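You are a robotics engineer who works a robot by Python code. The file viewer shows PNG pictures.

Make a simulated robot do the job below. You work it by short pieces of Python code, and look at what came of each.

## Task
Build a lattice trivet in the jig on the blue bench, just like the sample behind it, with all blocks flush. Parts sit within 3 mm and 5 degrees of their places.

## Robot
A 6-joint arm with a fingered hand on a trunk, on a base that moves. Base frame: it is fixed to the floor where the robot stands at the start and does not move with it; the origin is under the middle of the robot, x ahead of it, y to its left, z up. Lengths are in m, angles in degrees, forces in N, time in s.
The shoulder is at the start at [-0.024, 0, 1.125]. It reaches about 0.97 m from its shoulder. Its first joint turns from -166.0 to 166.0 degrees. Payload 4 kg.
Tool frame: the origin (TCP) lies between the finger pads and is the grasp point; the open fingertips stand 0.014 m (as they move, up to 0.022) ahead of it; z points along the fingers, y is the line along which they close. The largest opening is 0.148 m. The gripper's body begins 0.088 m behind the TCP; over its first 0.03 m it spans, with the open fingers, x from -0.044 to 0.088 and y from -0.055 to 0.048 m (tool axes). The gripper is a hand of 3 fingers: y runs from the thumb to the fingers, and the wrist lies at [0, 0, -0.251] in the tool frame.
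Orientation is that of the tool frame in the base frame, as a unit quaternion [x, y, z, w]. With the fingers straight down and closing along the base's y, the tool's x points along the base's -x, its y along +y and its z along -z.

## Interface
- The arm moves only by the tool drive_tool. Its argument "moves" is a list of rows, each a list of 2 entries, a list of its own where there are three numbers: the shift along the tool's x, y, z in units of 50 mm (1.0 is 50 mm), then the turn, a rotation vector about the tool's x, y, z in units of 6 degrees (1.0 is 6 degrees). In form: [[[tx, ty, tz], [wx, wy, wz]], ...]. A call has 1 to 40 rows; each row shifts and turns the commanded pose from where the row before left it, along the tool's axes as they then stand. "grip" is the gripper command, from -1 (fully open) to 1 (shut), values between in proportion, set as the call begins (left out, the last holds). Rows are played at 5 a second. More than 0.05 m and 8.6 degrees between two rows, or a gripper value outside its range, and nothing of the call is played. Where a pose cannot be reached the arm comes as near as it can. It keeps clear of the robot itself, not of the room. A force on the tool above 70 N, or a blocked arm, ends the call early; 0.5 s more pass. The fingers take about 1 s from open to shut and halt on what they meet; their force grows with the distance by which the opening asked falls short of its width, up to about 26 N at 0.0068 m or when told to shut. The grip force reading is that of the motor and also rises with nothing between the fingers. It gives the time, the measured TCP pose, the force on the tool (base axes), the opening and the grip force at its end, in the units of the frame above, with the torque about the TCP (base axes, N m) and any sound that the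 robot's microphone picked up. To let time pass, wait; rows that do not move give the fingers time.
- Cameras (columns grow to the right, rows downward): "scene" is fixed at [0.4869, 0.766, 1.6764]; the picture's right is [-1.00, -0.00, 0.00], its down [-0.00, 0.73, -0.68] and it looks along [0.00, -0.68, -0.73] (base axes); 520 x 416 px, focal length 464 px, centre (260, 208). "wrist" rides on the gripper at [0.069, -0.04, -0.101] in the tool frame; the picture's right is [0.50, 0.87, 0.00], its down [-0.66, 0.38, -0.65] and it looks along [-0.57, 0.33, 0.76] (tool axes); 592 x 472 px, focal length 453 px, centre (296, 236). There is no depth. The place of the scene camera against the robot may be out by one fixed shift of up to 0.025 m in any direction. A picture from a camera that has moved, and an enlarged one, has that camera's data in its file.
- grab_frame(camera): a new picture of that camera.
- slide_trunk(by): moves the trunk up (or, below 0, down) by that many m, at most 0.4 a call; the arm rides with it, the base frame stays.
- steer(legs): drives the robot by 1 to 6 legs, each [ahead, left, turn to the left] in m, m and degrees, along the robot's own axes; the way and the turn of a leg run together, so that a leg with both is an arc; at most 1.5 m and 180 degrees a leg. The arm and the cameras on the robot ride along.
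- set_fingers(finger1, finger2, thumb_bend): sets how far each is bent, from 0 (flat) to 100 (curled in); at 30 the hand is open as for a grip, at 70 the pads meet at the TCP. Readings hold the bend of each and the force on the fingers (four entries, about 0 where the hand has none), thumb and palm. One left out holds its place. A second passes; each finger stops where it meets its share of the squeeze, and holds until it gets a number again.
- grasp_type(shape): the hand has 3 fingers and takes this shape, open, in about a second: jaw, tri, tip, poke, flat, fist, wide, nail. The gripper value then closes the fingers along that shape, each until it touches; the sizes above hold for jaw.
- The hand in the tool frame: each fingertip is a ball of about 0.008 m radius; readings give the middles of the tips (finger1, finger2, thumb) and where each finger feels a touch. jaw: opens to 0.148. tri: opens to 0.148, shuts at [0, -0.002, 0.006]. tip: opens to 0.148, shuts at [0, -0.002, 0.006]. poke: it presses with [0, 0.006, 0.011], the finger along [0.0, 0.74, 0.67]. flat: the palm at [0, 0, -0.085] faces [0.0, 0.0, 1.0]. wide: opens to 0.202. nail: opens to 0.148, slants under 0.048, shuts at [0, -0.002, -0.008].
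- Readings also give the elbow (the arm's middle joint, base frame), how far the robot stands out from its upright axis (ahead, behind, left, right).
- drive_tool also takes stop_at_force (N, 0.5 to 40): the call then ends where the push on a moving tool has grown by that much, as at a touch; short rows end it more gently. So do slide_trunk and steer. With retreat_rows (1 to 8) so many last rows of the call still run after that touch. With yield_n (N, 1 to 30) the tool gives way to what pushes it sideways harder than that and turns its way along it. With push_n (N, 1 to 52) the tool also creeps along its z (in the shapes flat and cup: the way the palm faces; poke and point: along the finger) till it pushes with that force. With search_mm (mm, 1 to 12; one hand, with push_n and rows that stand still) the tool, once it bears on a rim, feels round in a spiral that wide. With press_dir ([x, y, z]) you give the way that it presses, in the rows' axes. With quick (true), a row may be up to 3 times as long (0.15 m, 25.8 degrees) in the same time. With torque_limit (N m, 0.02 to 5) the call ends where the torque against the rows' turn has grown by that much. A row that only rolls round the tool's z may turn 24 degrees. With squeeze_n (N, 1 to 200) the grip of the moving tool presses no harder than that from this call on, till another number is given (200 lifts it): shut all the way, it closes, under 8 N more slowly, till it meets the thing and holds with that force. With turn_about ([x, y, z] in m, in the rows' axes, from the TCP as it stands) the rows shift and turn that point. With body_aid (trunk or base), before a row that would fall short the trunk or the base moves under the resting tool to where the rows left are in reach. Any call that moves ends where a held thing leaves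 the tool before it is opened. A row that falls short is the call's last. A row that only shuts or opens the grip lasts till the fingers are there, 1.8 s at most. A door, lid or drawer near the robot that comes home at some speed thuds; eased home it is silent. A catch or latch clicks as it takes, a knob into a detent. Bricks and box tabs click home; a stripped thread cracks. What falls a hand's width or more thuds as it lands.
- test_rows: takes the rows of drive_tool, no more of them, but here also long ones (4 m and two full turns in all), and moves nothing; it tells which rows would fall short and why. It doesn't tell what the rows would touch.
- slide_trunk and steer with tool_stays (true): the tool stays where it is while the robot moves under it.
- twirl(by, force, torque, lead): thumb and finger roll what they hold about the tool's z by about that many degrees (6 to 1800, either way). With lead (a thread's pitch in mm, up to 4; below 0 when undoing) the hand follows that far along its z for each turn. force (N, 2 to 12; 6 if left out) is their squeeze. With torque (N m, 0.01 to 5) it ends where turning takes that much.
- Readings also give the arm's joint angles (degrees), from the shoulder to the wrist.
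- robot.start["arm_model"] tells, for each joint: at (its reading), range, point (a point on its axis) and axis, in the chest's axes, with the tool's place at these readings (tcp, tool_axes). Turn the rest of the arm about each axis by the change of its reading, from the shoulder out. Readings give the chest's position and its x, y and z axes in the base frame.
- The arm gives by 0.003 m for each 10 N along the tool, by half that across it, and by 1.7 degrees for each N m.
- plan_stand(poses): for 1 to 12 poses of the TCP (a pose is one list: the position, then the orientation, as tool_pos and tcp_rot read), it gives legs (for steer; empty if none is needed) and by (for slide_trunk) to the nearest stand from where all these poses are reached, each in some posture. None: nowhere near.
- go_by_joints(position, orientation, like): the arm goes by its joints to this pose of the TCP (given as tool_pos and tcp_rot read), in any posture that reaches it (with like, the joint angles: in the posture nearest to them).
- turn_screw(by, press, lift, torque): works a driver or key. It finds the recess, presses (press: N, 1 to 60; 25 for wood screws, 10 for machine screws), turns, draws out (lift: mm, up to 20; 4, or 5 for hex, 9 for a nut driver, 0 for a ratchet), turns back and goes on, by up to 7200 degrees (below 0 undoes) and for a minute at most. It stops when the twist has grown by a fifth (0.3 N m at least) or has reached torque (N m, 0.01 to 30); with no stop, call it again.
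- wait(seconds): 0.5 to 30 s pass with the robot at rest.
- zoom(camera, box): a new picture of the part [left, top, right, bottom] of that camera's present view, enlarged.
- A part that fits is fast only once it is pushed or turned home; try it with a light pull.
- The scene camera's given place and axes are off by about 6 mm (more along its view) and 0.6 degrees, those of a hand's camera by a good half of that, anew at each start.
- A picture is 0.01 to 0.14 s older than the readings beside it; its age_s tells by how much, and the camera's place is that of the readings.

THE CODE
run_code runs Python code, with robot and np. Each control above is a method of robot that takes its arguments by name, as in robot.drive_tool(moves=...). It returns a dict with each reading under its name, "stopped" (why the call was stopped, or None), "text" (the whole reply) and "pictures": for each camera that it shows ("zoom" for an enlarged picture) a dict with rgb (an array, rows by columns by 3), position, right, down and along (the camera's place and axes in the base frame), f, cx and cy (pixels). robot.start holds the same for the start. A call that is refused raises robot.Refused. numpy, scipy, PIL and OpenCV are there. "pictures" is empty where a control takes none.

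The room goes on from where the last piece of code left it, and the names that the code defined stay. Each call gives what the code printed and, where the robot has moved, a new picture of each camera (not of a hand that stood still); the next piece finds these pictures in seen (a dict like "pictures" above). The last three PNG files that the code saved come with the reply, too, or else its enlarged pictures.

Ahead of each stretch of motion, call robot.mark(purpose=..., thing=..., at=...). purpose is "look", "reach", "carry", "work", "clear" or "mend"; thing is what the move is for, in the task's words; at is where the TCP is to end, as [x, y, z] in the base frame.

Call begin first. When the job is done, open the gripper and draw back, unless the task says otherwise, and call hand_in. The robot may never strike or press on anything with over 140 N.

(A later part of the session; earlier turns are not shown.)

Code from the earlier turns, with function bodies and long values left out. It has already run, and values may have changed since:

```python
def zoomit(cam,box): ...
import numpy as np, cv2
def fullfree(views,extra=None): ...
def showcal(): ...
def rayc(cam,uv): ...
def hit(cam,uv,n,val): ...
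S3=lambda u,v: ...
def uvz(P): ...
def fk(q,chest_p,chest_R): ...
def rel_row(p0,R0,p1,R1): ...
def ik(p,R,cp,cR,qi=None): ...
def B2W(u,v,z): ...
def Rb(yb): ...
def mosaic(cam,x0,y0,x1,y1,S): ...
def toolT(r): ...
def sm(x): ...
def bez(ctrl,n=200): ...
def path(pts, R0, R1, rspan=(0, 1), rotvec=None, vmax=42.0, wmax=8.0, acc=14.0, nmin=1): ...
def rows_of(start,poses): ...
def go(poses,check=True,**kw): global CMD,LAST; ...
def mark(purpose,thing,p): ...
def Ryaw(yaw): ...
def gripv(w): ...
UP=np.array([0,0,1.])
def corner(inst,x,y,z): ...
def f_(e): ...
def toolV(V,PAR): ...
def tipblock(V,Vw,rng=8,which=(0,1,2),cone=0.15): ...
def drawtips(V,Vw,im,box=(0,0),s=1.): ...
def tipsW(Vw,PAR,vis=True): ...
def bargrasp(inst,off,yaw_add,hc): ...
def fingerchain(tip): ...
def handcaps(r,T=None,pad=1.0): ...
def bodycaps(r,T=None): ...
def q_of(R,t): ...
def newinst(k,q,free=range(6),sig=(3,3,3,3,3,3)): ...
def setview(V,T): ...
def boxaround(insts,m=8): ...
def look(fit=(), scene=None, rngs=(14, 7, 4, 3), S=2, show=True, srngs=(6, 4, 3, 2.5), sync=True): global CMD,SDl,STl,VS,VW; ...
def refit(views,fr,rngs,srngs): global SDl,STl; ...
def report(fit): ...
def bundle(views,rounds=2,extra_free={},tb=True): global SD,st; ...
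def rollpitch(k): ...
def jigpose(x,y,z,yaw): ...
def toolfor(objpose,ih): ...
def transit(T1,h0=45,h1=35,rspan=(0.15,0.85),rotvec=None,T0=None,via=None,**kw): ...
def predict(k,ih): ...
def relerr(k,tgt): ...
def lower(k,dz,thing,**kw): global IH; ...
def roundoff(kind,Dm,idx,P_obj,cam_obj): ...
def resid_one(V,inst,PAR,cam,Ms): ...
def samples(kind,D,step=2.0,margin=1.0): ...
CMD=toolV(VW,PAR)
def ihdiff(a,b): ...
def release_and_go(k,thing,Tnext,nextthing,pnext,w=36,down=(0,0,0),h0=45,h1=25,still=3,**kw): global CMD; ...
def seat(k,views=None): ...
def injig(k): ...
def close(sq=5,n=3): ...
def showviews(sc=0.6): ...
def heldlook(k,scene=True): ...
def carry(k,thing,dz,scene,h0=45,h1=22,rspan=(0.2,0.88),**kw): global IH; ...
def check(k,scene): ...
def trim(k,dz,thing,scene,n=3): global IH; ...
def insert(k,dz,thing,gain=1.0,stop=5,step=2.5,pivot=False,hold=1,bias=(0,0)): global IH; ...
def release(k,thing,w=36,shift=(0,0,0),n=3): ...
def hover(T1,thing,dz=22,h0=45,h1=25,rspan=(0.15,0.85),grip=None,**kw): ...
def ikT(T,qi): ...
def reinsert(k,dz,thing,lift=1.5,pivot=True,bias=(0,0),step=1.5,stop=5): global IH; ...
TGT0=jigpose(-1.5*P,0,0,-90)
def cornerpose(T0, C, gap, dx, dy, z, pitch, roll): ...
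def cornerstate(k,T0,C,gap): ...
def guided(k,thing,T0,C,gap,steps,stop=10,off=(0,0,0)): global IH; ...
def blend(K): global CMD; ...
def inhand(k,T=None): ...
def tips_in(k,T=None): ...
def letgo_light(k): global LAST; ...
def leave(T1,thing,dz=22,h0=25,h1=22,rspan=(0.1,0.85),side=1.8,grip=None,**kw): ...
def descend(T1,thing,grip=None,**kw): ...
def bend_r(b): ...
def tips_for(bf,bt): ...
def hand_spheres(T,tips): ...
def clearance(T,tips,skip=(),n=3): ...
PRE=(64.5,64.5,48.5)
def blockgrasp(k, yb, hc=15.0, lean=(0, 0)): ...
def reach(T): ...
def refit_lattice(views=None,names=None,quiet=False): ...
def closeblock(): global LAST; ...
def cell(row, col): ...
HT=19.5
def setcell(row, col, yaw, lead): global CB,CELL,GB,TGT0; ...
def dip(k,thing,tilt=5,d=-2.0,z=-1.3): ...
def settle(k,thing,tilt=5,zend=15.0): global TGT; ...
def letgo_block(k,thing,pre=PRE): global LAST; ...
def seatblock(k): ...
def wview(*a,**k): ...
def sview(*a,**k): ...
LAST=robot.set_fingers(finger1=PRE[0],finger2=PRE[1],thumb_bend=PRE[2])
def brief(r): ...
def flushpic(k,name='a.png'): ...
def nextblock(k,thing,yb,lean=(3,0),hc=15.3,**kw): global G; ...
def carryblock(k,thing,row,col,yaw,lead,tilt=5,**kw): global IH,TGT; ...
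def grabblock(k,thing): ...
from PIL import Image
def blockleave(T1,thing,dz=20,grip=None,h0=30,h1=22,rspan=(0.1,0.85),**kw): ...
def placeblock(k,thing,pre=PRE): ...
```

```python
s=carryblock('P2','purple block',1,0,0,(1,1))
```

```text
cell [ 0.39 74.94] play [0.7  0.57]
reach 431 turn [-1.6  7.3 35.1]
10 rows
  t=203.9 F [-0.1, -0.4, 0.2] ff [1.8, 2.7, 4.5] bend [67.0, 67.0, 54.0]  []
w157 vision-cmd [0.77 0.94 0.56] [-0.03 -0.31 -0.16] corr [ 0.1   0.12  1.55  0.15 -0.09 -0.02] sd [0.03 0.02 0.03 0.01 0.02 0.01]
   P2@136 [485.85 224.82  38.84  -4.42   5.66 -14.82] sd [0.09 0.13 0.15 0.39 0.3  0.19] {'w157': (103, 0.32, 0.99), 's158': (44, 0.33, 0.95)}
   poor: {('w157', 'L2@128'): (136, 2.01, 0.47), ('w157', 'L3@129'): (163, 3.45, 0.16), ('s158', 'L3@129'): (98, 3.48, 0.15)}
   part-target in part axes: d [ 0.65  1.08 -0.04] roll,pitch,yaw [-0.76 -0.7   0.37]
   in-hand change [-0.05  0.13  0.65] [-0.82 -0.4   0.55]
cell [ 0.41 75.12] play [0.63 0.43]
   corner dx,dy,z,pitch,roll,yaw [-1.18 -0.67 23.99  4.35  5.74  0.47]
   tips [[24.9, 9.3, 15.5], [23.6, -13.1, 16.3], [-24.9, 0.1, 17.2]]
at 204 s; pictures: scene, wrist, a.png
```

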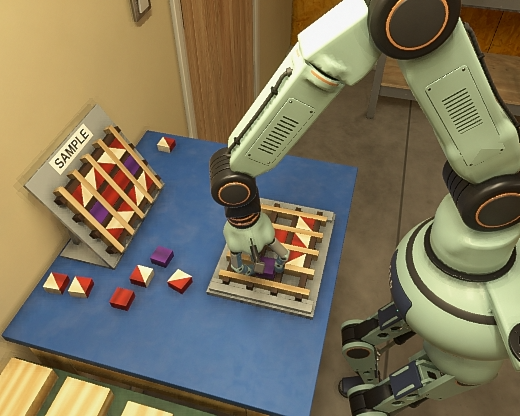

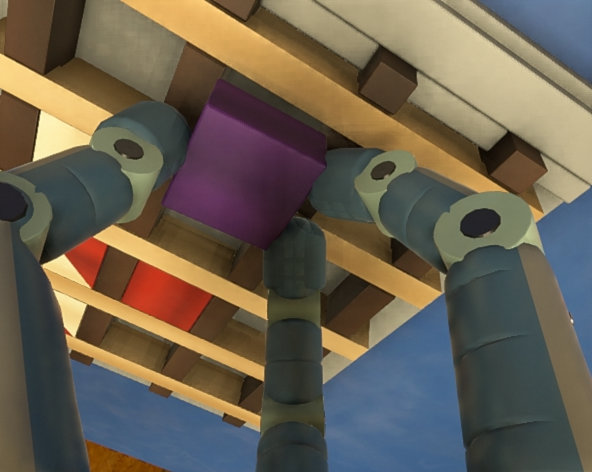

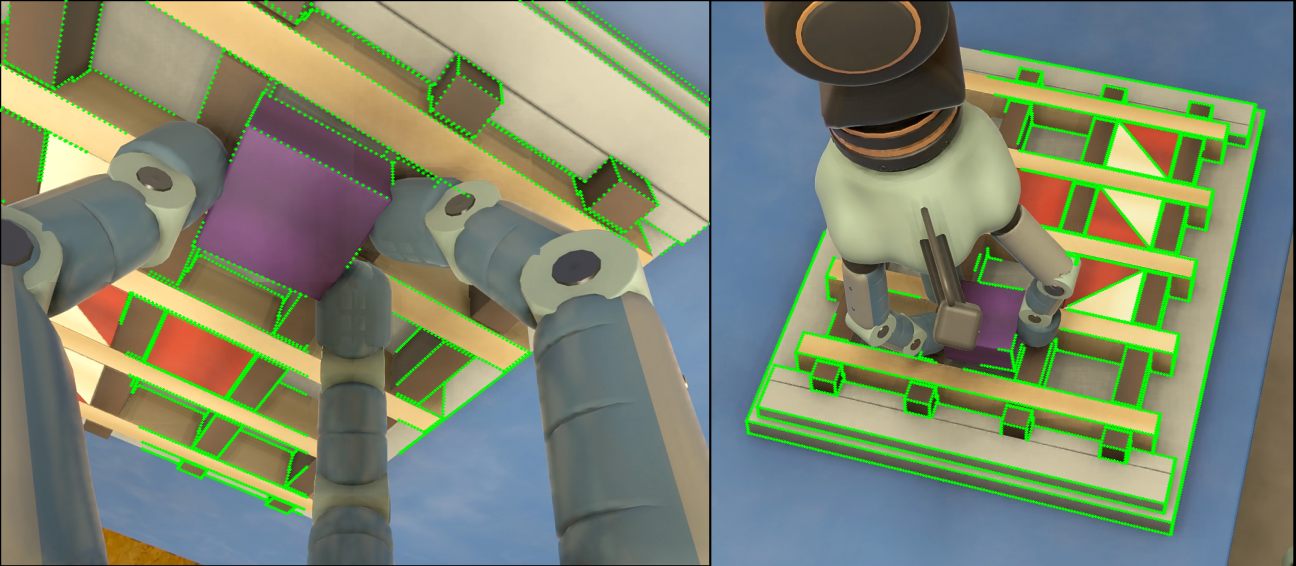

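```python
placeblock('P2','purple block')
```

```text
corner dx,dy,z,pitch,roll,yaw [-1.18 -0.67 23.99  4.35  5.74  0.47]
3 rows
  t=205.0 F [-0.8, 0.5, 0.5] ff [1.8, 2.8, 4.8] bend [67.0, 67.0, 54.0]  []
w159 vision-cmd [ 1.22 -0.76 -0.97] [-0.06  0.08  0.21] corr [ 0.23  0.19  0.48 -0.01 -0.07  0.09] sd [0.02 0.01 0.03 0.01 0.02 0.01]
   P2@146 [485.78 222.98  31.97  -3.84   6.08 -14.93] sd [0.09 0.13 0.15 0.38 0.32 0.18] {'w159': (103, 0.34, 0.99), 's160': (45, 0.36, 0.98)}
   part-target in part axes: d [ 1.67 -0.12 -6.98] roll,pitch,yaw [-0.31 -0.14  0.31]
   in-hand change [-0.07 -0.05  0.02] [-0.21 -0.18  0.1 ]
   corner dx,dy,z,pitch,roll,yaw [-0.79 -2.49 17.19  4.87  5.29  0.33]
   zend 14.899999999999999
   corner dx,dy,z,pitch,roll,yaw [-0.79 -2.49 17.19  4.87  5.29  0.33]
5 rows
  t=206.4 F [-0.2, 0.1, -0.6] ff [2.1, 2.8, 4.6] bend [67.0, 67.0, 54.0]  []
w161 vision-cmd [-1.1  -1.36  0.54] [ 0.07 -0.17  0.11] corr [ 0.97  0.04  0.11 -0.02 -0.16  0.1 ] sd [0.02 0.02 0.03 0.01 0.02 0.01]
   P2@147 [485.36 224.37  27.29   1.04   0.91 -15.26] sd [0.08 0.17 0.2  0.35 0.3  0.14] {'w161': (83, 0.38, 0.95), 's162': (33, 0.26, 1.0)}
   poor: {('s162', 'L2@142'): (126, 3.97, 0.27)}
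   part-target in part axes: d [-0.69 -0.78  0.8 ] roll,pitch,yaw [ 0.77  1.16 -0.  ]
   in-hand change [ 0.73 -0.36 -0.27] [ 0.65  1.3  -0.12]
   corner dx,dy,z,pitch,roll,yaw [-1.33 -1.22 15.57  1.16 -0.77 -0.  ]
  t=207.7 F [0.0, -0.6, 0.0] ff [0.0, 0.5, 0.1] bend [64.0, 64.0, 48.0]  []
w163 vision-cmd [-0.93 -0.55 -0.14] [0.   0.05 0.07] corr [ 0.8   0.16 -0.14 -0.03 -0.13  0.1 ] sd [0.02 0.02 0.03 0.01 0.02 0.01]
   P2@148 [485.16 222.64   9.53  -2.01   0.48 -15.03] sd [0.43 0.46 0.4  1.   1.37 0.22] {'w163': (71, 0.28, 0.96), 's164': (30, 0.76, 1.0)}
   poor: {('w163', 'D3@139'): (72, 1.88, 0.53), ('s164', 'L2@142'): (122, 3.69, 0.17)}
   part-target in part axes: d [-0.43 -2.5  -2.06] roll,pitch,yaw [-2.06 -0.06  0.22]
at 208 s; pictures: scene, wrist, a.png
```

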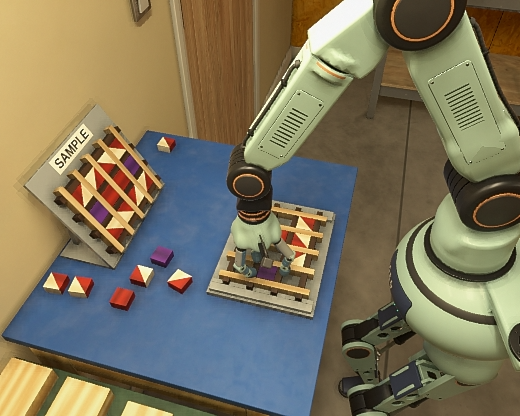

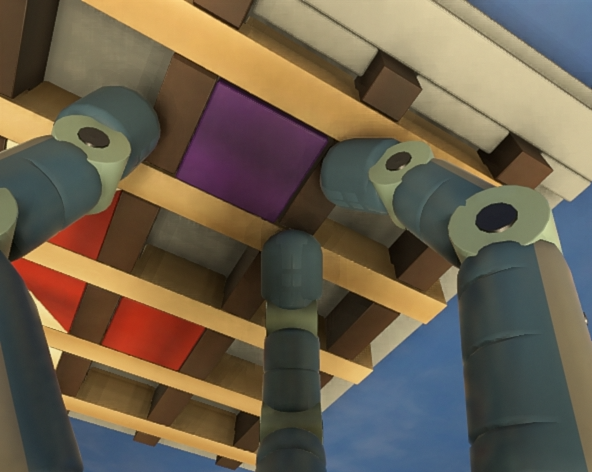

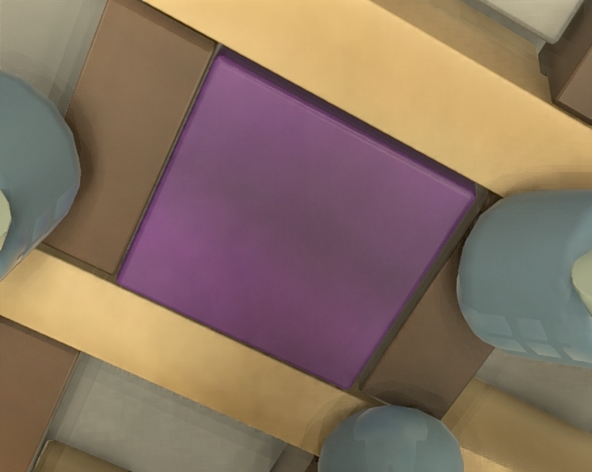

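```python
G_=blockgrasp('B4',-106,hc=15.6,lean=(3,0)); print(reach(G_),clearance(G_,tips_for(PRE[0],PRE[2]),skip=['B4'],n=3))
assert clearance(G_,tips_for(PRE[0],PRE[2]),skip=['B4'],n=3)[0][0]>4
nextblock('B4','red and cream block',-106,hc=15.6,h1=28)
```

```text
578 [(12.2, 'P1', 'mid1'), (15.4, 'B3', 'mid0'), (24.5, 'jig', 'tip2')]
B4 reach 578 [(12.2, 'P1', 'mid1'), (15.4, 'B3', 'mid0')]
9 rows
  t=209.9 F [-0.1, 0.5, 0.4] ff [0.0, 0.0, 0.1] bend [64.0, 64.0, 48.0]  []
w165 vision-cmd [ 0.95 -1.   -0.5 ] [ 0.2   0.1  -0.19] corr [ 0.3   0.35 -0.62  0.05 -0.04 -0.06] sd [0.03 0.03 0.05 0.04 0.05 0.02]
   poor: {('s166', 'L2@142'): (259, 3.83, 0.17)}
   tips [[16.1, -29.0, 33.3], [-17.5, -30.0, 33.1], [-0.3, 29.5, 36.9]]
at 210 s; pictures: scene, wrist, a.png
```

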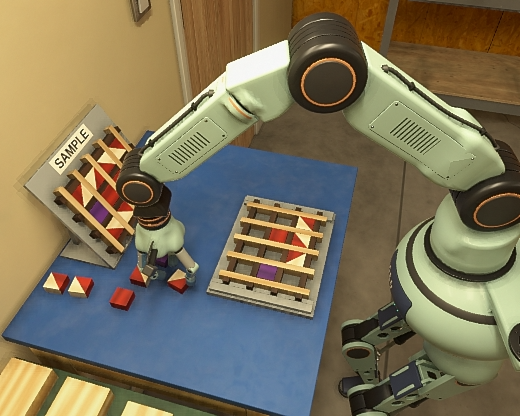

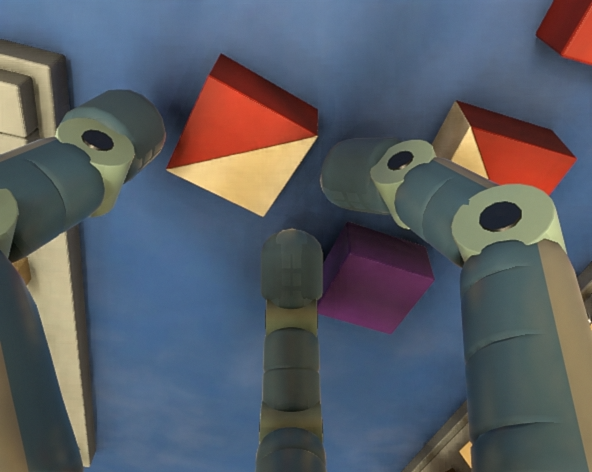

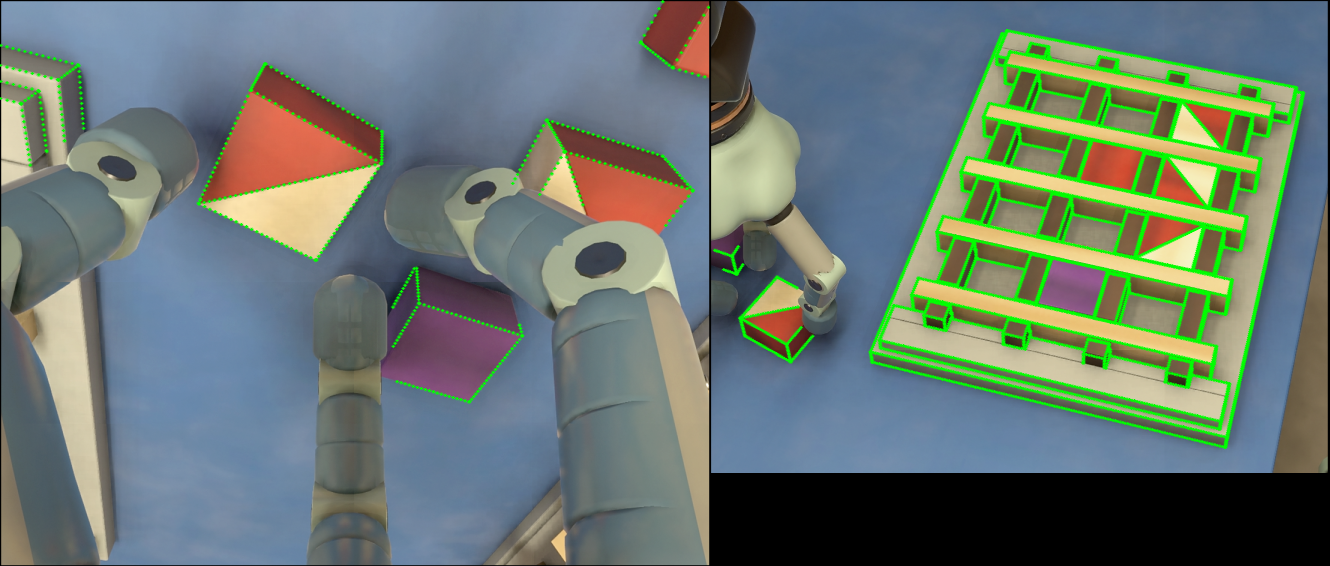

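```python
refit_lattice(views=[VS]); refit_lattice(views=[VS]); grabblock('B4','red and cream block')
```

```text
lattice {'D1': [25.52, -0.36, -90.03], 'D2': [75.48, 0.44, -90.01], 'D3': [-24.95, 0.98, -89.95], 'D4': [-74.9, 0.84, -90.01], 'L1': [0.26, 99.9, -0.01], 'L2': [0.3, 49.29, 180.0], 'L3': [0.37, -0.42, -179.9], 'L5': [0.4, -50.34, -0.02], 'L4': [0.33, -100.45, 0.02]}
lattice {'D1': [25.53, -0.43, -90.04], 'D2': [75.48, 0.79, -90.01], 'D3': [-24.97, 0.98, -89.93], 'D4': [-74.9, 0.91, -90.01], 'L1': [0.26, 99.9, -0.01], 'L2': [0.3, 49.28, 180.0], 'L3': [0.35, -0.42, -179.9], 'L5': [0.4, -50.34, -0.03], 'L4': [0.33, -100.45, 0.01]}
4 rows
  t=211.1 F [0.7, 0.4, -0.2] ff [0.0, 0.1, 0.0] bend [64.0, 64.0, 48.0]  []
  t=212.3 F [0.3, 0.3, 0.8] ff [2.1, 1.9, 4.1] bend [67.0, 67.0, 55.0]  []
w167 vision-cmd [ 0.36  1.62 -0.12] [ 0.29  0.11 -0.14] corr [ 0.61 -0.46  0.34  0.02  0.04 -0.01] sd [0.05 0.04 0.05 0.04 0.06 0.03]
   B4@167 [666.97 232.95   0.21  -0.01   0.39  58.46] sd [0.08 0.1  0.13 0.18 0.24 0.15] {'w167': (121, 0.2, 0.98), 's168': (77, 0.15, 0.99)}
   moved [ 1.59 -1.07  0.21 -0.01  0.39 -0.01] pitch(+x end up) -0.21 roll(+y side up) 0.32 tips [[12.8, -23.4, 15.2], [-9.7, -24.8, 14.4], [1.2, 24.0, 13.8]]
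at 212 s; pictures: scene, wrist, a.png
```

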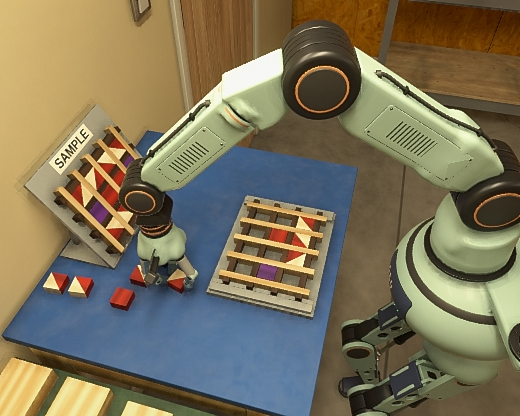

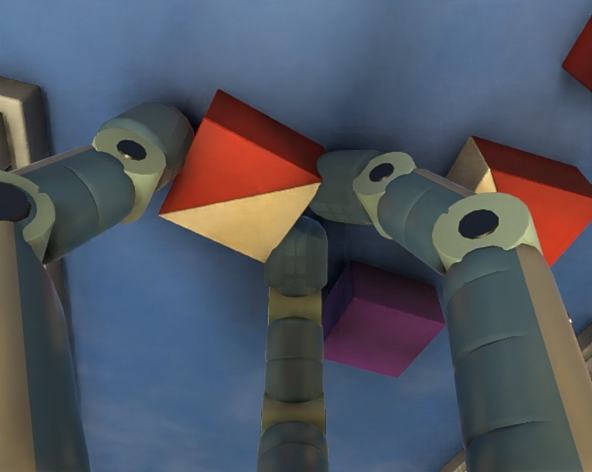

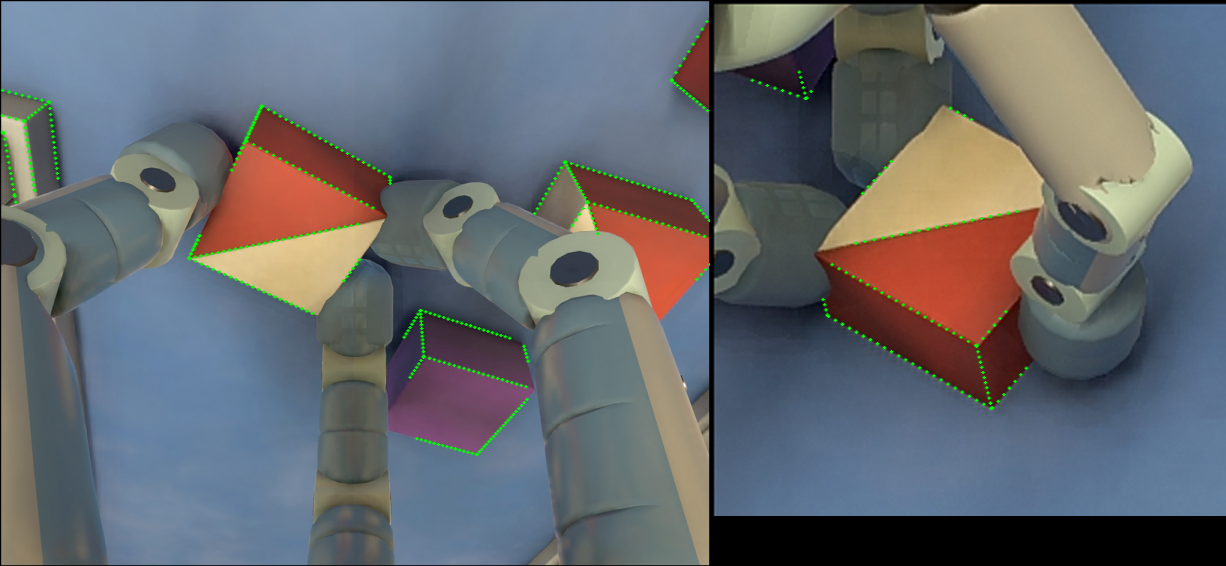

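```python
s=carryblock('B4','red and cream block',2,0,90,(1,1),h0=50,h1=22)
```

```text
cell [-49.97  74.59] play [0.45 0.86]
reach 382 turn [-2.4  6.3 16.2]
11 rows
  t=214.9 F [0.8, 0.0, -0.3] ff [2.0, 2.1, 4.0] bend [67.0, 67.0, 55.0]  []
w169 vision-cmd [-0.92 -0.13 -0.48] [-0.27  0.01  0.07] corr [-0.14 -0.29  0.04  0.01 -0.06  0.02] sd [0.03 0.02 0.03 0.01 0.01 0.01]
   B4@168 [435.18 237.08  38.35  -3.33   5.51  74.65] sd [0.07 0.11 0.14 0.16 0.21 0.13] {'w169': (136, 0.36, 0.99), 's170': (17, 0.85, 0.94)}
   part-target in part axes: d [-0.33  0.8  -0.78] roll,pitch,yaw [-0.56 -0.33 -0.1 ]
   in-hand change [ 0.1  -0.    0.19] [-0.49 -0.6  -0.15]
cell [-50.09  74.63] play [0.44 0.9 ]
   corner dx,dy,z,pitch,roll,yaw [-2.24 -2.53 23.93  4.67  4.42 -0.08]
   tips [[13.1, -22.5, 14.0], [-9.2, -23.2, 14.6], [1.2, 23.8, 14.2]]
at 215 s; pictures: scene, wrist, a.png
```

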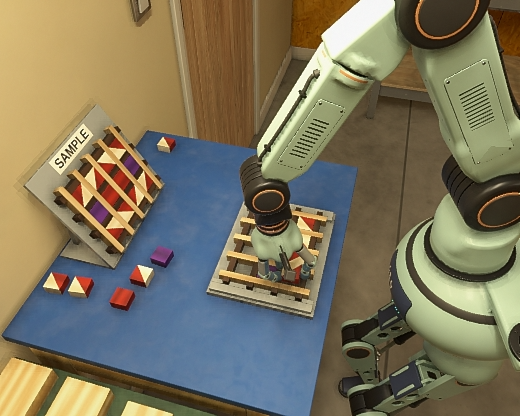

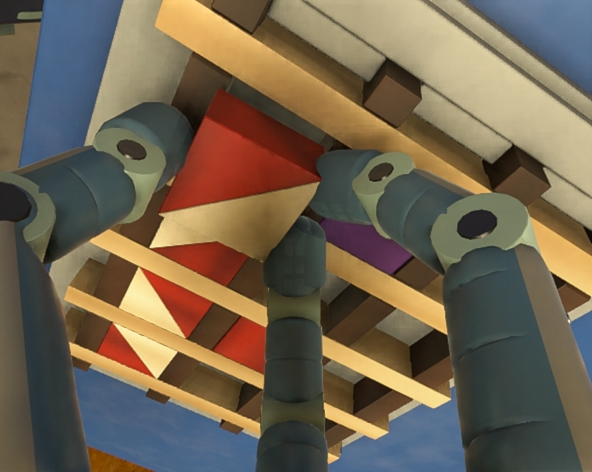

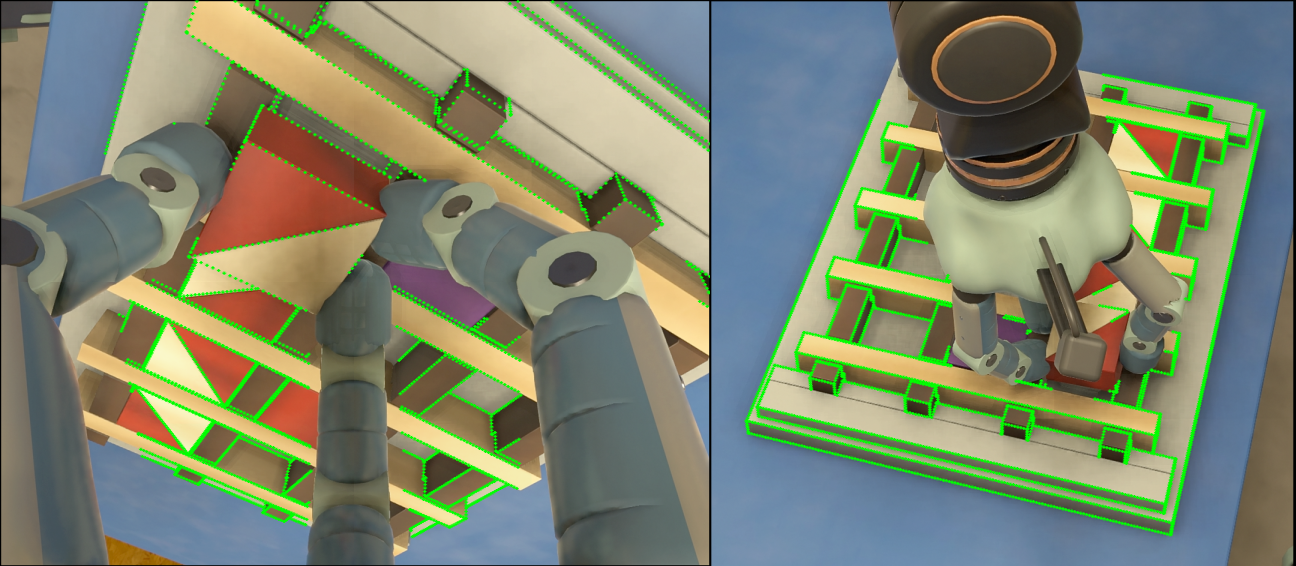

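```python
placeblock('B4','red and cream block')
```

```text
corner dx,dy,z,pitch,roll,yaw [-2.24 -2.53 23.93  4.67  4.42 -0.08]
3 rows
  t=215.9 F [0.5, 0.3, 0.5] ff [2.1, 2.1, 4.0] bend [67.0, 67.0, 55.0]  []
w171 vision-cmd [ 0.26  0.79 -0.19] [ 0.16 -0.14 -0.08] corr [ 1.13  0.14 -0.45  0.02 -0.08  0.11] sd [0.02 0.02 0.03 0.01 0.01 0.01]
   B4@178 [436.07 238.04  32.61  -3.32   6.01  74.7 ] sd [0.07 0.11 0.14 0.16 0.22 0.13] {'w171': (134, 0.35, 0.97), 's172': (22, 0.88, 0.95)}
   part-target in part axes: d [ 1.33 -0.3  -6.32] roll,pitch,yaw [-0.08 -0.22 -0.04]
   in-hand change [-0.03  0.02  0.08] [ 0.01 -0.02  0.03]
   corner dx,dy,z,pitch,roll,yaw [-1.12 -1.91 17.98  4.78  4.92 -0.04]
   zend 15.8
   corner dx,dy,z,pitch,roll,yaw [-1.12 -1.91 17.98  4.78  4.92 -0.04]
5 rows
  t=217.2 F [0.7, 0.6, 2.2] ff [4.3, 2.7, 4.4] bend [67.0, 67.0, 55.0]  []
w173 vision-cmd [ 0.33 -0.51  0.05] [-0.28  0.13  0.39] corr [-0.1  -0.12  1.03  0.02 -0.02  0.05] sd [0.03 0.02 0.03 0.01 0.02 0.01]
   B4@179 [437.79 237.37  27.37  -0.51  -0.36  75.3 ] sd [0.12 0.25 0.25 0.27 0.34 0.2 ] {'w173': (97, 0.58, 0.96), 's174': (11, 1.99, 0.55)}
   poor: {('w173', 'D3@171'): (172, 2.39, 0.32), ('w173', 'D4@172'): (34, 1.67, 0.59)}
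   part-target in part axes: d [-0.26 -0.49 -0.02] roll,pitch,yaw [-0.48  0.4   0.55]
   in-hand change [-0.19 -0.04  0.09] [-0.53  0.09  0.17]
   corner dx,dy,z,pitch,roll,yaw [-0.99 -0.12 15.81  0.4  -0.48  0.55]
  t=218.5 F [0.1, 0.8, 1.4] ff [1.1, 0.7, 0.0] bend [64.0, 64.0, 48.0]  []
w175 vision-cmd [-0.28 -0.36 -0.52] [-0.13  0.13  0.16] corr [-0.18 -0.32  0.77  0.04 -0.03  0.04] sd [0.02 0.02 0.03 0.01 0.01 0.01]
   B4@180 [437.86 238.43  13.37  -1.35   1.54  73.92] sd [0.06 0.2  0.23 0.21 0.22 0.15] {'w175': (135, 0.58, 0.93), 's176': (41, 0.75, 0.98)}
   poor: {('w175', 'D3@171'): (185, 2.49, 0.38), ('w175', 'D4@172'): (84, 2.58, 0.46), ('s176', 'D3@171'): (27, 2.17, 0.26)}
   part-target in part axes: d [ 0.78 -0.28  1.78] roll,pitch,yaw [ 1.12  1.71 -0.83]
at 218 s; pictures: scene, wrist, a.png
```

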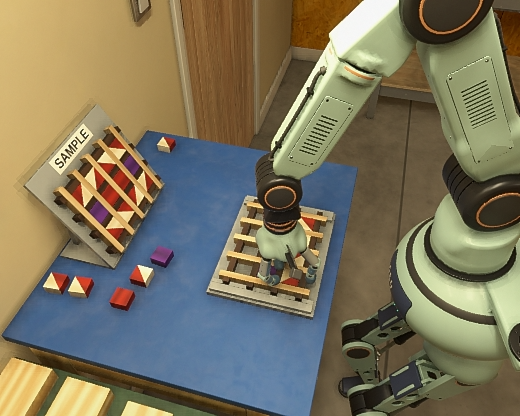

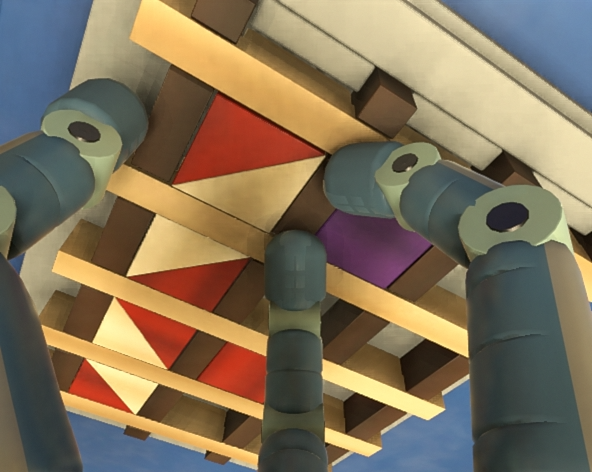

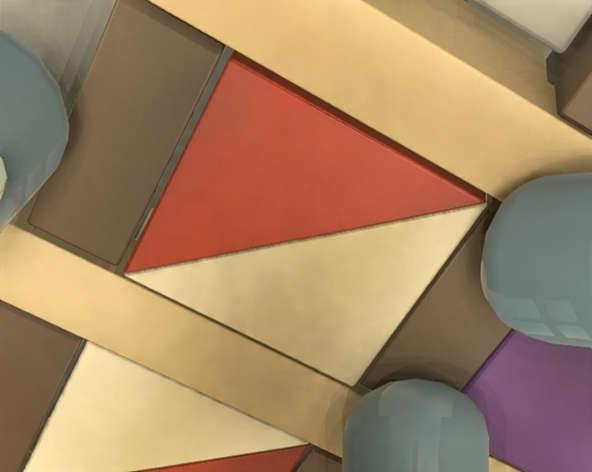

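```python
G_=blockgrasp('P1',-90,hc=15.9,lean=(3,0)); c_=clearance(G_,tips_for(PRE[0],PRE[2]),skip=['P1'],n=4); print(reach(G_),c_)
assert c_[0][0]>4
nextblock('P1','purple block',-90,hc=15.9,h1=28)
```

```text
629 [(9.6, 'B3', 'mid0'), (31.7, 'lattice', 'mid0'), (44.7, 'sbase', 'mid0'), (49.8, 'board', 'mid0')]
P1 reach 629 [(9.6, 'B3', 'mid0'), (31.7, 'lattice', 'mid0')]
STOP stopped in row 3: the held thing left the tool; the commanded pose is now the measured one
11 rows
  t=219.4 F [-1.2, -0.6, 0.3] ff [0.1, 0.0, 0.0] bend [64.0, 64.0, 48.0] STOPPED []
11 rows
  t=222.1 F [-0.5, 0.3, -0.5] ff [0.1, 0.0, 0.0] bend [64.0, 64.0, 48.0]  []
w177 vision-cmd [ 3.72 -2.01  1.81] [ 0.1   0.19 -0.08] corr [ 0.16  0.46  0.45 -0.    0.03 -0.06] sd [0.05 0.05 0.1  0.08 0.09 0.05]
   tips [[32.7, 15.6, 36.0], [31.9, -16.6, 36.3], [-27.0, -1.0, 38.7]]
at 222 s; pictures: scene, wrist, a.png
```

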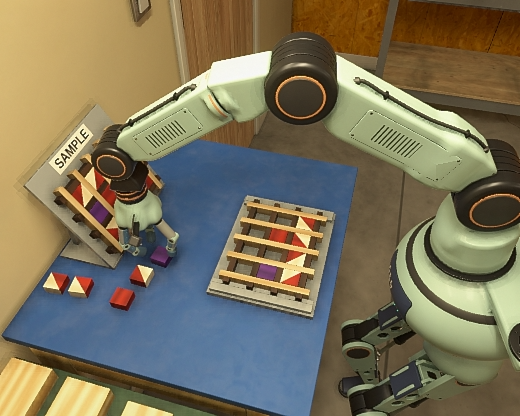

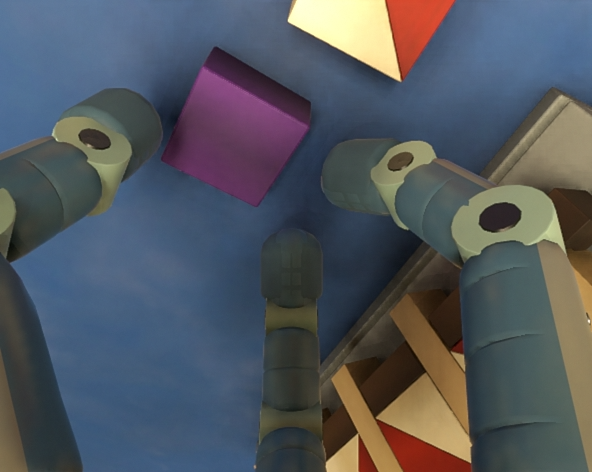

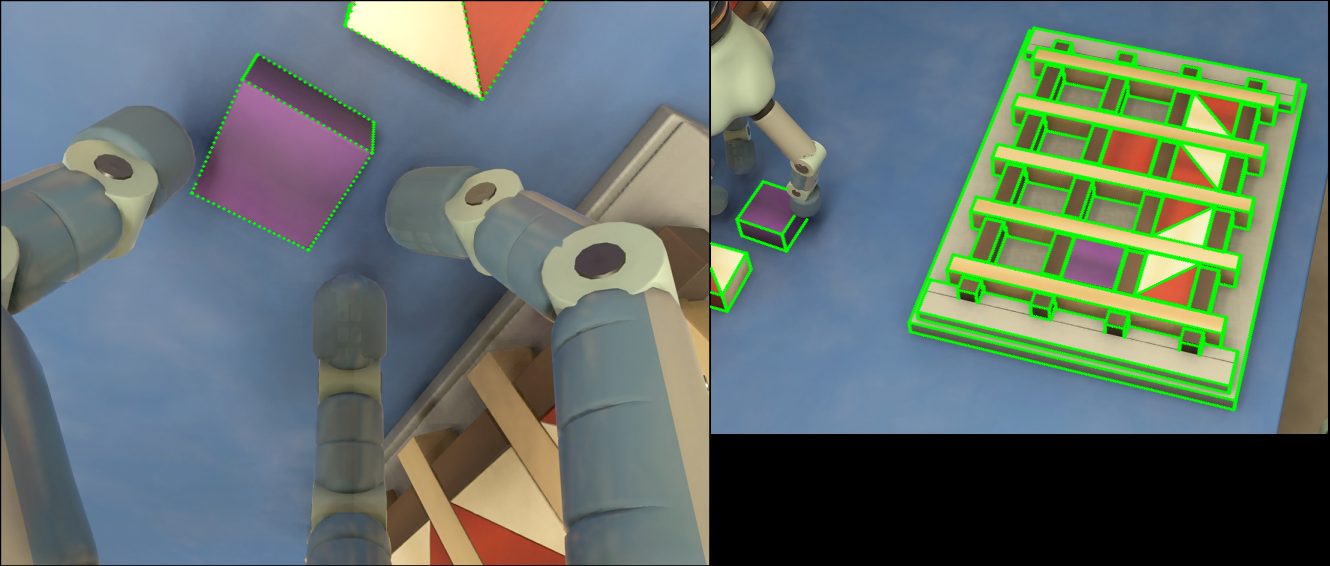

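```python
def placeblock(k,thing,pre=PRE):
    s=dip(k,thing); assert s[2]<19.3 and max(s[:2])<0.3 and min(s[:2])>-5, 'corner not in'
    ze=float(np.clip(31.1-tips_in(k)[:2,2].min(),14.6,16.1)); print('   zend',ze)
    s=settle(k,thing,zend=ze); assert s[2]<17.3 and max(abs(s[3]),abs(s[4]))<2.0, 'not settled'
    d,e=letgo_block(k,thing,pre); flushpic(k); assert abs(d[2])<2.5, 'not flush?'
    seatblock(k)
refit_lattice(views=[VS]); grabblock('P1','purple block')
```

```text
lattice {'D1': [25.54, -0.53, -90.03], 'D2': [75.48, 0.94, -90.01], 'D3': [-24.79, 0.92, -89.97], 'D4': [-75.13, 0.93, -89.94], 'L1': [0.23, 99.89, -0.01], 'L2': [0.25, 49.23, -179.94], 'L3': [0.29, -0.42, -179.9], 'L5': [0.34, -50.33, -0.02], 'L4': [0.33, -100.45, 0.02]}
4 rows
  t=223.3 F [0.1, -0.2, 0.4] ff [0.0, 0.0, 0.0] bend [64.0, 64.0, 48.0]  []
  t=224.5 F [-0.5, 0.3, 1.7] ff [2.6, 1.9, 4.8] bend [68.0, 68.0, 55.0]  []
w179 vision-cmd [-0.51  1.48  0.36] [ 0.13  0.15 -0.12] corr [ 0.17  0.28 -0.13 -0.02  0.03  0.  ] sd [0.07 0.07 0.14 0.09 0.09 0.07]
   P1@190 [712.34 169.83   0.18  -0.23  -0.6  -21.43] sd [0.1  0.14 0.18 0.34 0.3  0.18] {'w179': (99, 0.18, 0.98), 's180': (65, 0.24, 0.98)}
   moved [ 0.32 -0.02  0.18 -0.23 -0.6   0.13] pitch(+x end up) 0.64 roll(+y side up) 0.00 tips [[24.5, 11.6, 15.4], [23.6, -9.9, 15.8], [-24.1, 1.2, 15.4]]
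at 224 s; pictures: scene, wrist, a.png
```

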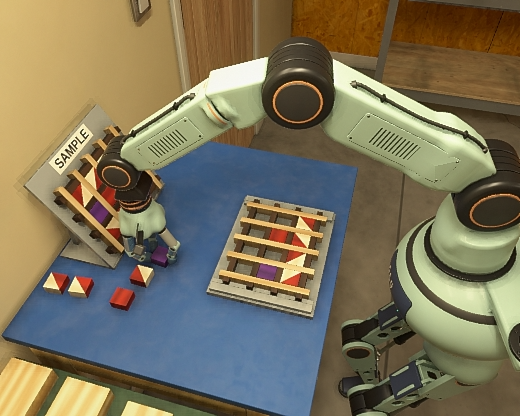

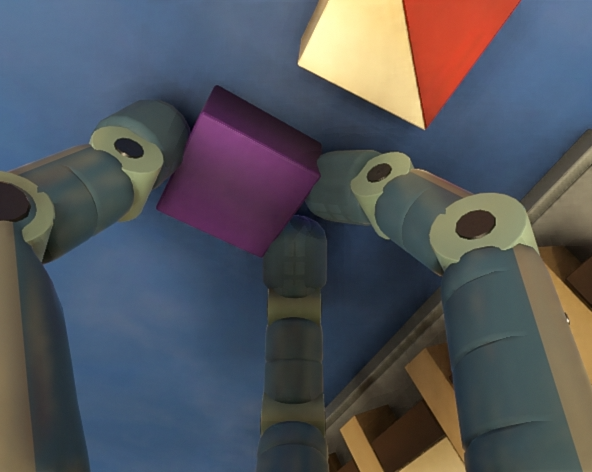

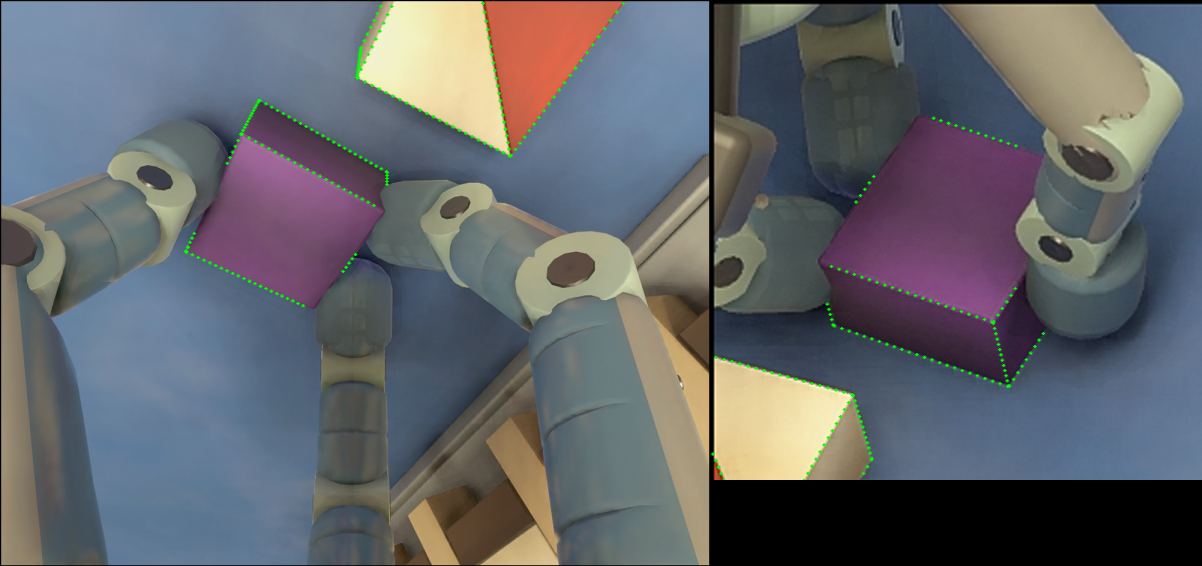

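```python
s=carryblock('P1','purple block',1,3,0,(1,1),h0=50,h1=22)
```

```text
cell [  0.38 -75.39] play [0.67 0.6 ]
reach 414 turn [-2.9  7.   6.1]
13 rows
  t=227.5 F [0.4, 0.6, -0.1] ff [2.4, 2.2, 4.6] bend [68.0, 68.0, 55.0]  []
w181 vision-cmd [-1.68 -0.76 -3.03] [-0.16 -0.19  0.08] corr [-0.03  0.2  -0.68 -0.03  0.01  0.07] sd [0.03 0.02 0.03 0.03 0.03 0.02]
   P1@191 [443.91  77.61  35.3   -4.62   5.6  -15.2 ] sd [0.09 0.13 0.14 0.33 0.3  0.18] {'w181': (96, 0.21, 0.97), 's182': (55, 0.22, 1.0)}
   part-target in part axes: d [-0.71 -1.37 -3.94] roll,pitch,yaw [-0.93 -0.81 -0.02]
   in-hand change [-0.41  0.39  0.62] [-0.82 -0.57 -0.07]
cell [  0.4  -75.39] play [0.65 0.6 ]
   corner dx,dy,z,pitch,roll,yaw [-2.83 -3.51 20.53  4.19  5.92  0.06]
   tips [[24.3, 11.8, 15.9], [23.6, -8.9, 15.9], [-24.2, 1.4, 16.3]]
at 228 s; pictures: scene, wrist, a.png
```

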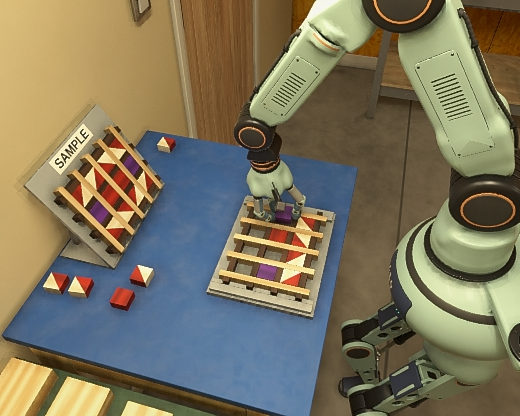

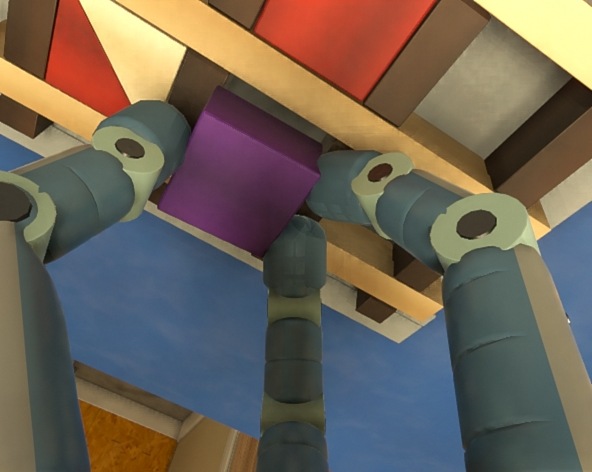

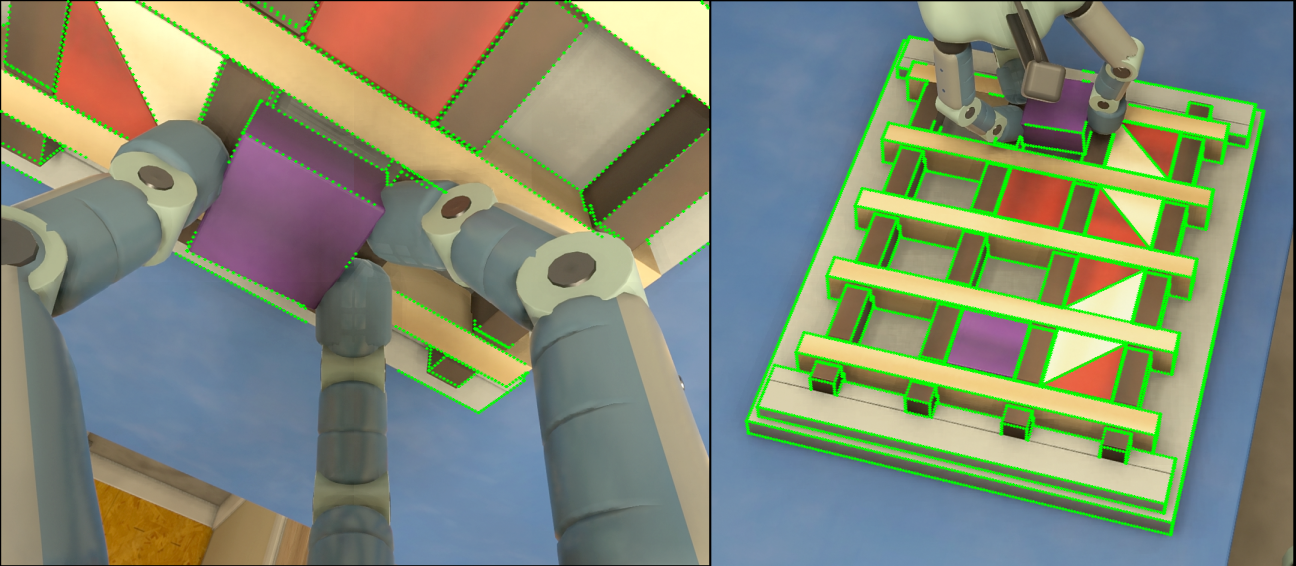

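```python
def dip(k,thing,tilt=5,d=-2.0,z=-1.3):
    s=cornerstate(k,TGT0,CB,GB)
    if s[2]>HT+2.5: st=[(s[0]*.4+d*.6,s[1]*.4+d*.6,max(s[2]-1,HT+1.5),tilt,tilt),(d,d,HT+0.8,tilt,tilt),(d,d,HT+z,tilt,tilt)]
    else: st=[(d,d,min(s[2]-0.3,HT+0.8),tilt,tilt),(d,d,HT+z,tilt,tilt)]
    guided(k,thing,TGT0,CB,GB,st,stop=5)
    check(k,[k,'jig']); blend(0.6); return cornerstate(k,TGT0,CB,GB)
placeblock('P1','purple block')
```

```text
corner dx,dy,z,pitch,roll,yaw [-2.83 -3.51 20.53  4.19  5.92  0.06]
2 rows
  t=228.2 F [0.2, -0.8, -0.7] ff [2.4, 2.3, 4.7] bend [68.0, 68.0, 55.0]  []
w183 vision-cmd [ 0.61 -0.03  0.19] [-0.11 -0.04  0.13] corr [ 0.7  -0.26  0.47  0.01 -0.07  0.03] sd [0.03 0.02 0.03 0.03 0.03 0.02]
   P1@201 [445.73  78.79  33.19  -3.6    6.13 -15.22] sd [0.1  0.13 0.15 0.33 0.31 0.18] {'w183': (97, 0.21, 0.98), 's184': (57, 0.45, 0.89)}
   part-target in part axes: d [ 0.91  0.42 -5.77] roll,pitch,yaw [-0.09 -0.03  0.03]
   in-hand change [ 0.06 -0.03 -0.09] [ 0.02  0.04 -0.08]
   corner dx,dy,z,pitch,roll,yaw [-1.41 -1.87 18.44  4.97  5.09  0.04]
   zend 15.3
   corner dx,dy,z,pitch,roll,yaw [-1.41 -1.87 18.44  4.97  5.09  0.04]
5 rows
  t=229.6 F [-1.7, 0.1, -0.8] ff [1.9, 1.8, 5.4] bend [68.0, 68.0, 55.0]  []
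w185 vision-cmd [ 0.18 -0.25  0.56] [ 0.2  -0.06  0.27] corr [ 0.13 -1.34  0.46  0.17 -0.09  0.17] sd [0.02 0.02 0.03 0.03 0.03 0.02]
   P1@202 [447.17  80.14  28.13   0.12  -1.13 -14.15] sd [0.11 0.22 0.24 0.37 0.38 0.25] {'w185': (72, 0.54, 0.94), 's186': (34, 1.24, 0.91)}
   part-target in part axes: d [0.42 0.54 1.24] roll,pitch,yaw [ 0.4  -1.06  1.11]
   in-hand change [ 0.5  -0.18 -0.67] [ 0.19 -1.05  0.84]
   corner dx,dy,z,pitch,roll,yaw [-0.58  0.28 16.99 -1.06 -0.4   1.11]
  t=230.7 F [-0.6, -0.1, -0.3] ff [0.0, 0.0, 0.1] bend [64.0, 64.0, 48.0]  []
w187 vision-cmd [ 0.96 -0.34  0.11] [ 0.06 -0.02  0.06] corr [ 0.48 -1.52  0.4   0.18 -0.05  0.13] sd [0.03 0.02 0.04 0.03 0.03 0.02]
   P1@203 [447.19  81.95  16.17  -0.94  -0.94 -14.53] sd [0.13 0.22 0.24 0.47 0.47 0.19] {'w187': (94, 0.38, 0.93), 's188': (45, 1.86, 0.6)}
   part-target in part axes: d [-0.04  2.28  4.59] roll,pitch,yaw [-0.67 -1.15  0.72]
Traceback (most recent call last):
  File "code109", line 7, in <module>
    placeblock('P1','purple block')
    ~~~~~~~~~~^^^^^^^^^^^^^^^^^^^^^
  File "code107", line 5, in placeblock
    d,e=letgo_block(k,thing,pre); flushpic(k); assert abs(d[2])<2.5, 'not flush?'
                                                      ^^^^^^^^^^^^^
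AssertionError: not flush?
at 231 s; pictures: scene, wrist, a.png
```

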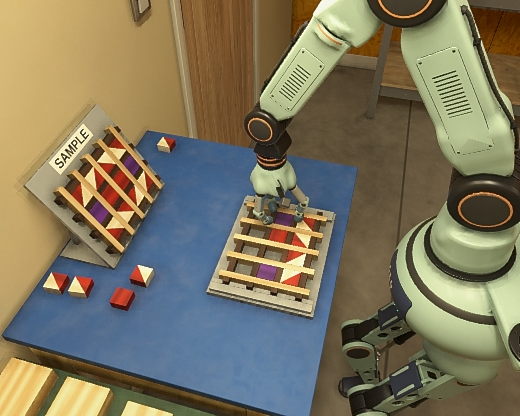

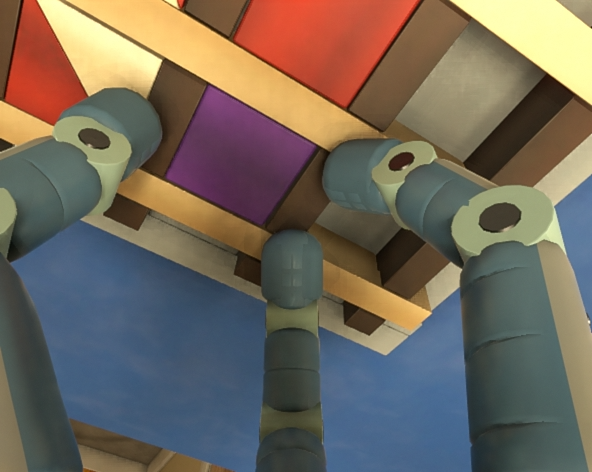

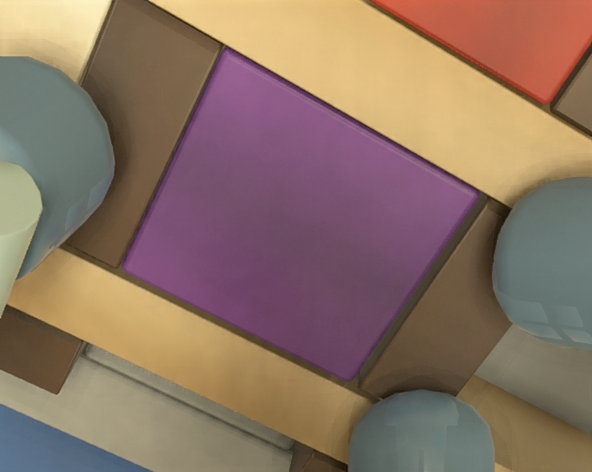

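```python
p=zoomit('scene',[250,195,320,251]); Image.fromarray((255*(p['rgb']/255.)**0.7).astype(np.uint8)).resize((1040,832),Image.LANCZOS).save('a.png')
```

```text
at 231 s; pictures: a.png
```

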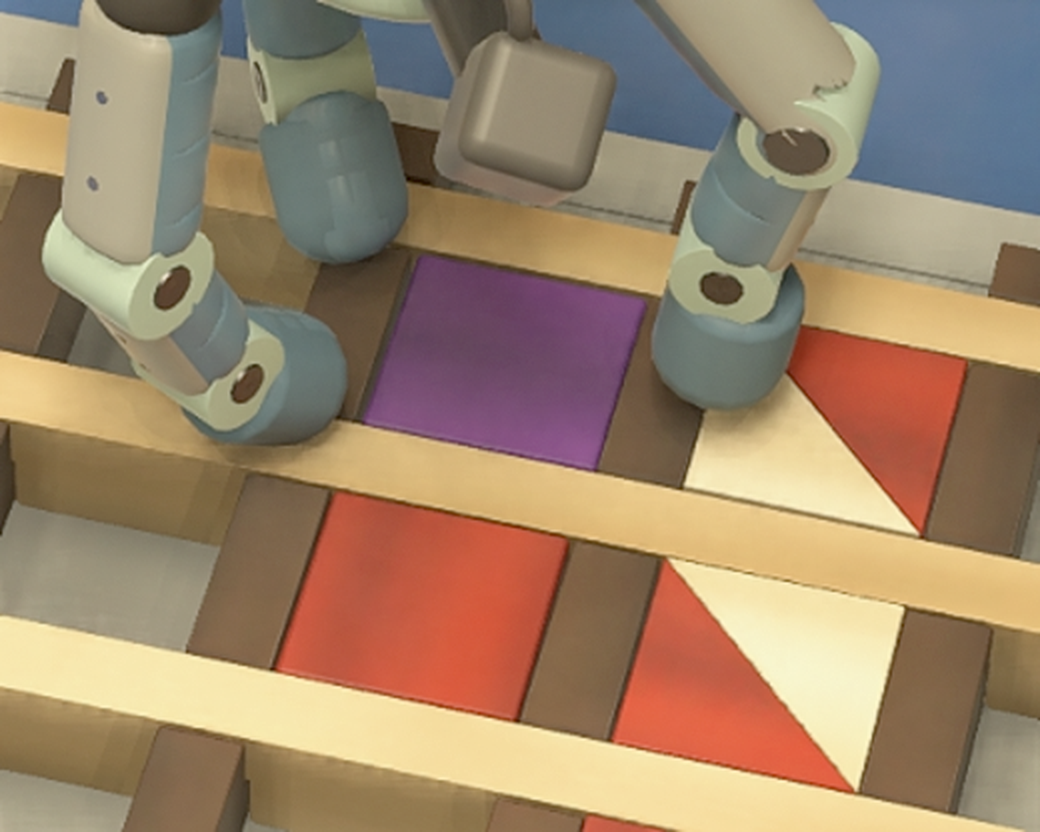

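```python
seatblock('P1')
G_=blockgrasp('B3',-90,hc=15.9,lean=(3,0)); c_=clearance(G_,tips_for(PRE[0],PRE[2]),skip=['B3'],n=4); print(reach(G_),c_)
assert c_[0][0]>4
nextblock('B3','red and cream block',-90,hc=15.9,h1=28)
```

```text
663 [(10.9, 'R1', 'mid0'), (17.0, 'lattice', 'mid1'), (31.0, 'sbase', 'mid1'), (35.5, 'board', 'mid1')]
B3 reach 663 [(10.9, 'R1', 'mid0'), (17.0, 'lattice', 'mid1')]
13 rows
  t=233.7 F [0.1, -1.0, 0.3] ff [0.1, 0.1, 0.1] bend [64.0, 64.0, 48.0]  []
w189 vision-cmd [0.29 0.53 0.19] [ 0.07 -0.07 -0.21] corr [ 1.5   0.64 -0.22 -0.   -0.11  0.03] sd [0.03 0.05 0.07 0.07 0.05 0.03]
   tips [[28.2, 17.2, 34.5], [29.1, -15.7, 34.6], [-30.2, -0.2, 37.3]]
at 234 s; pictures: scene, wrist, a.png
```

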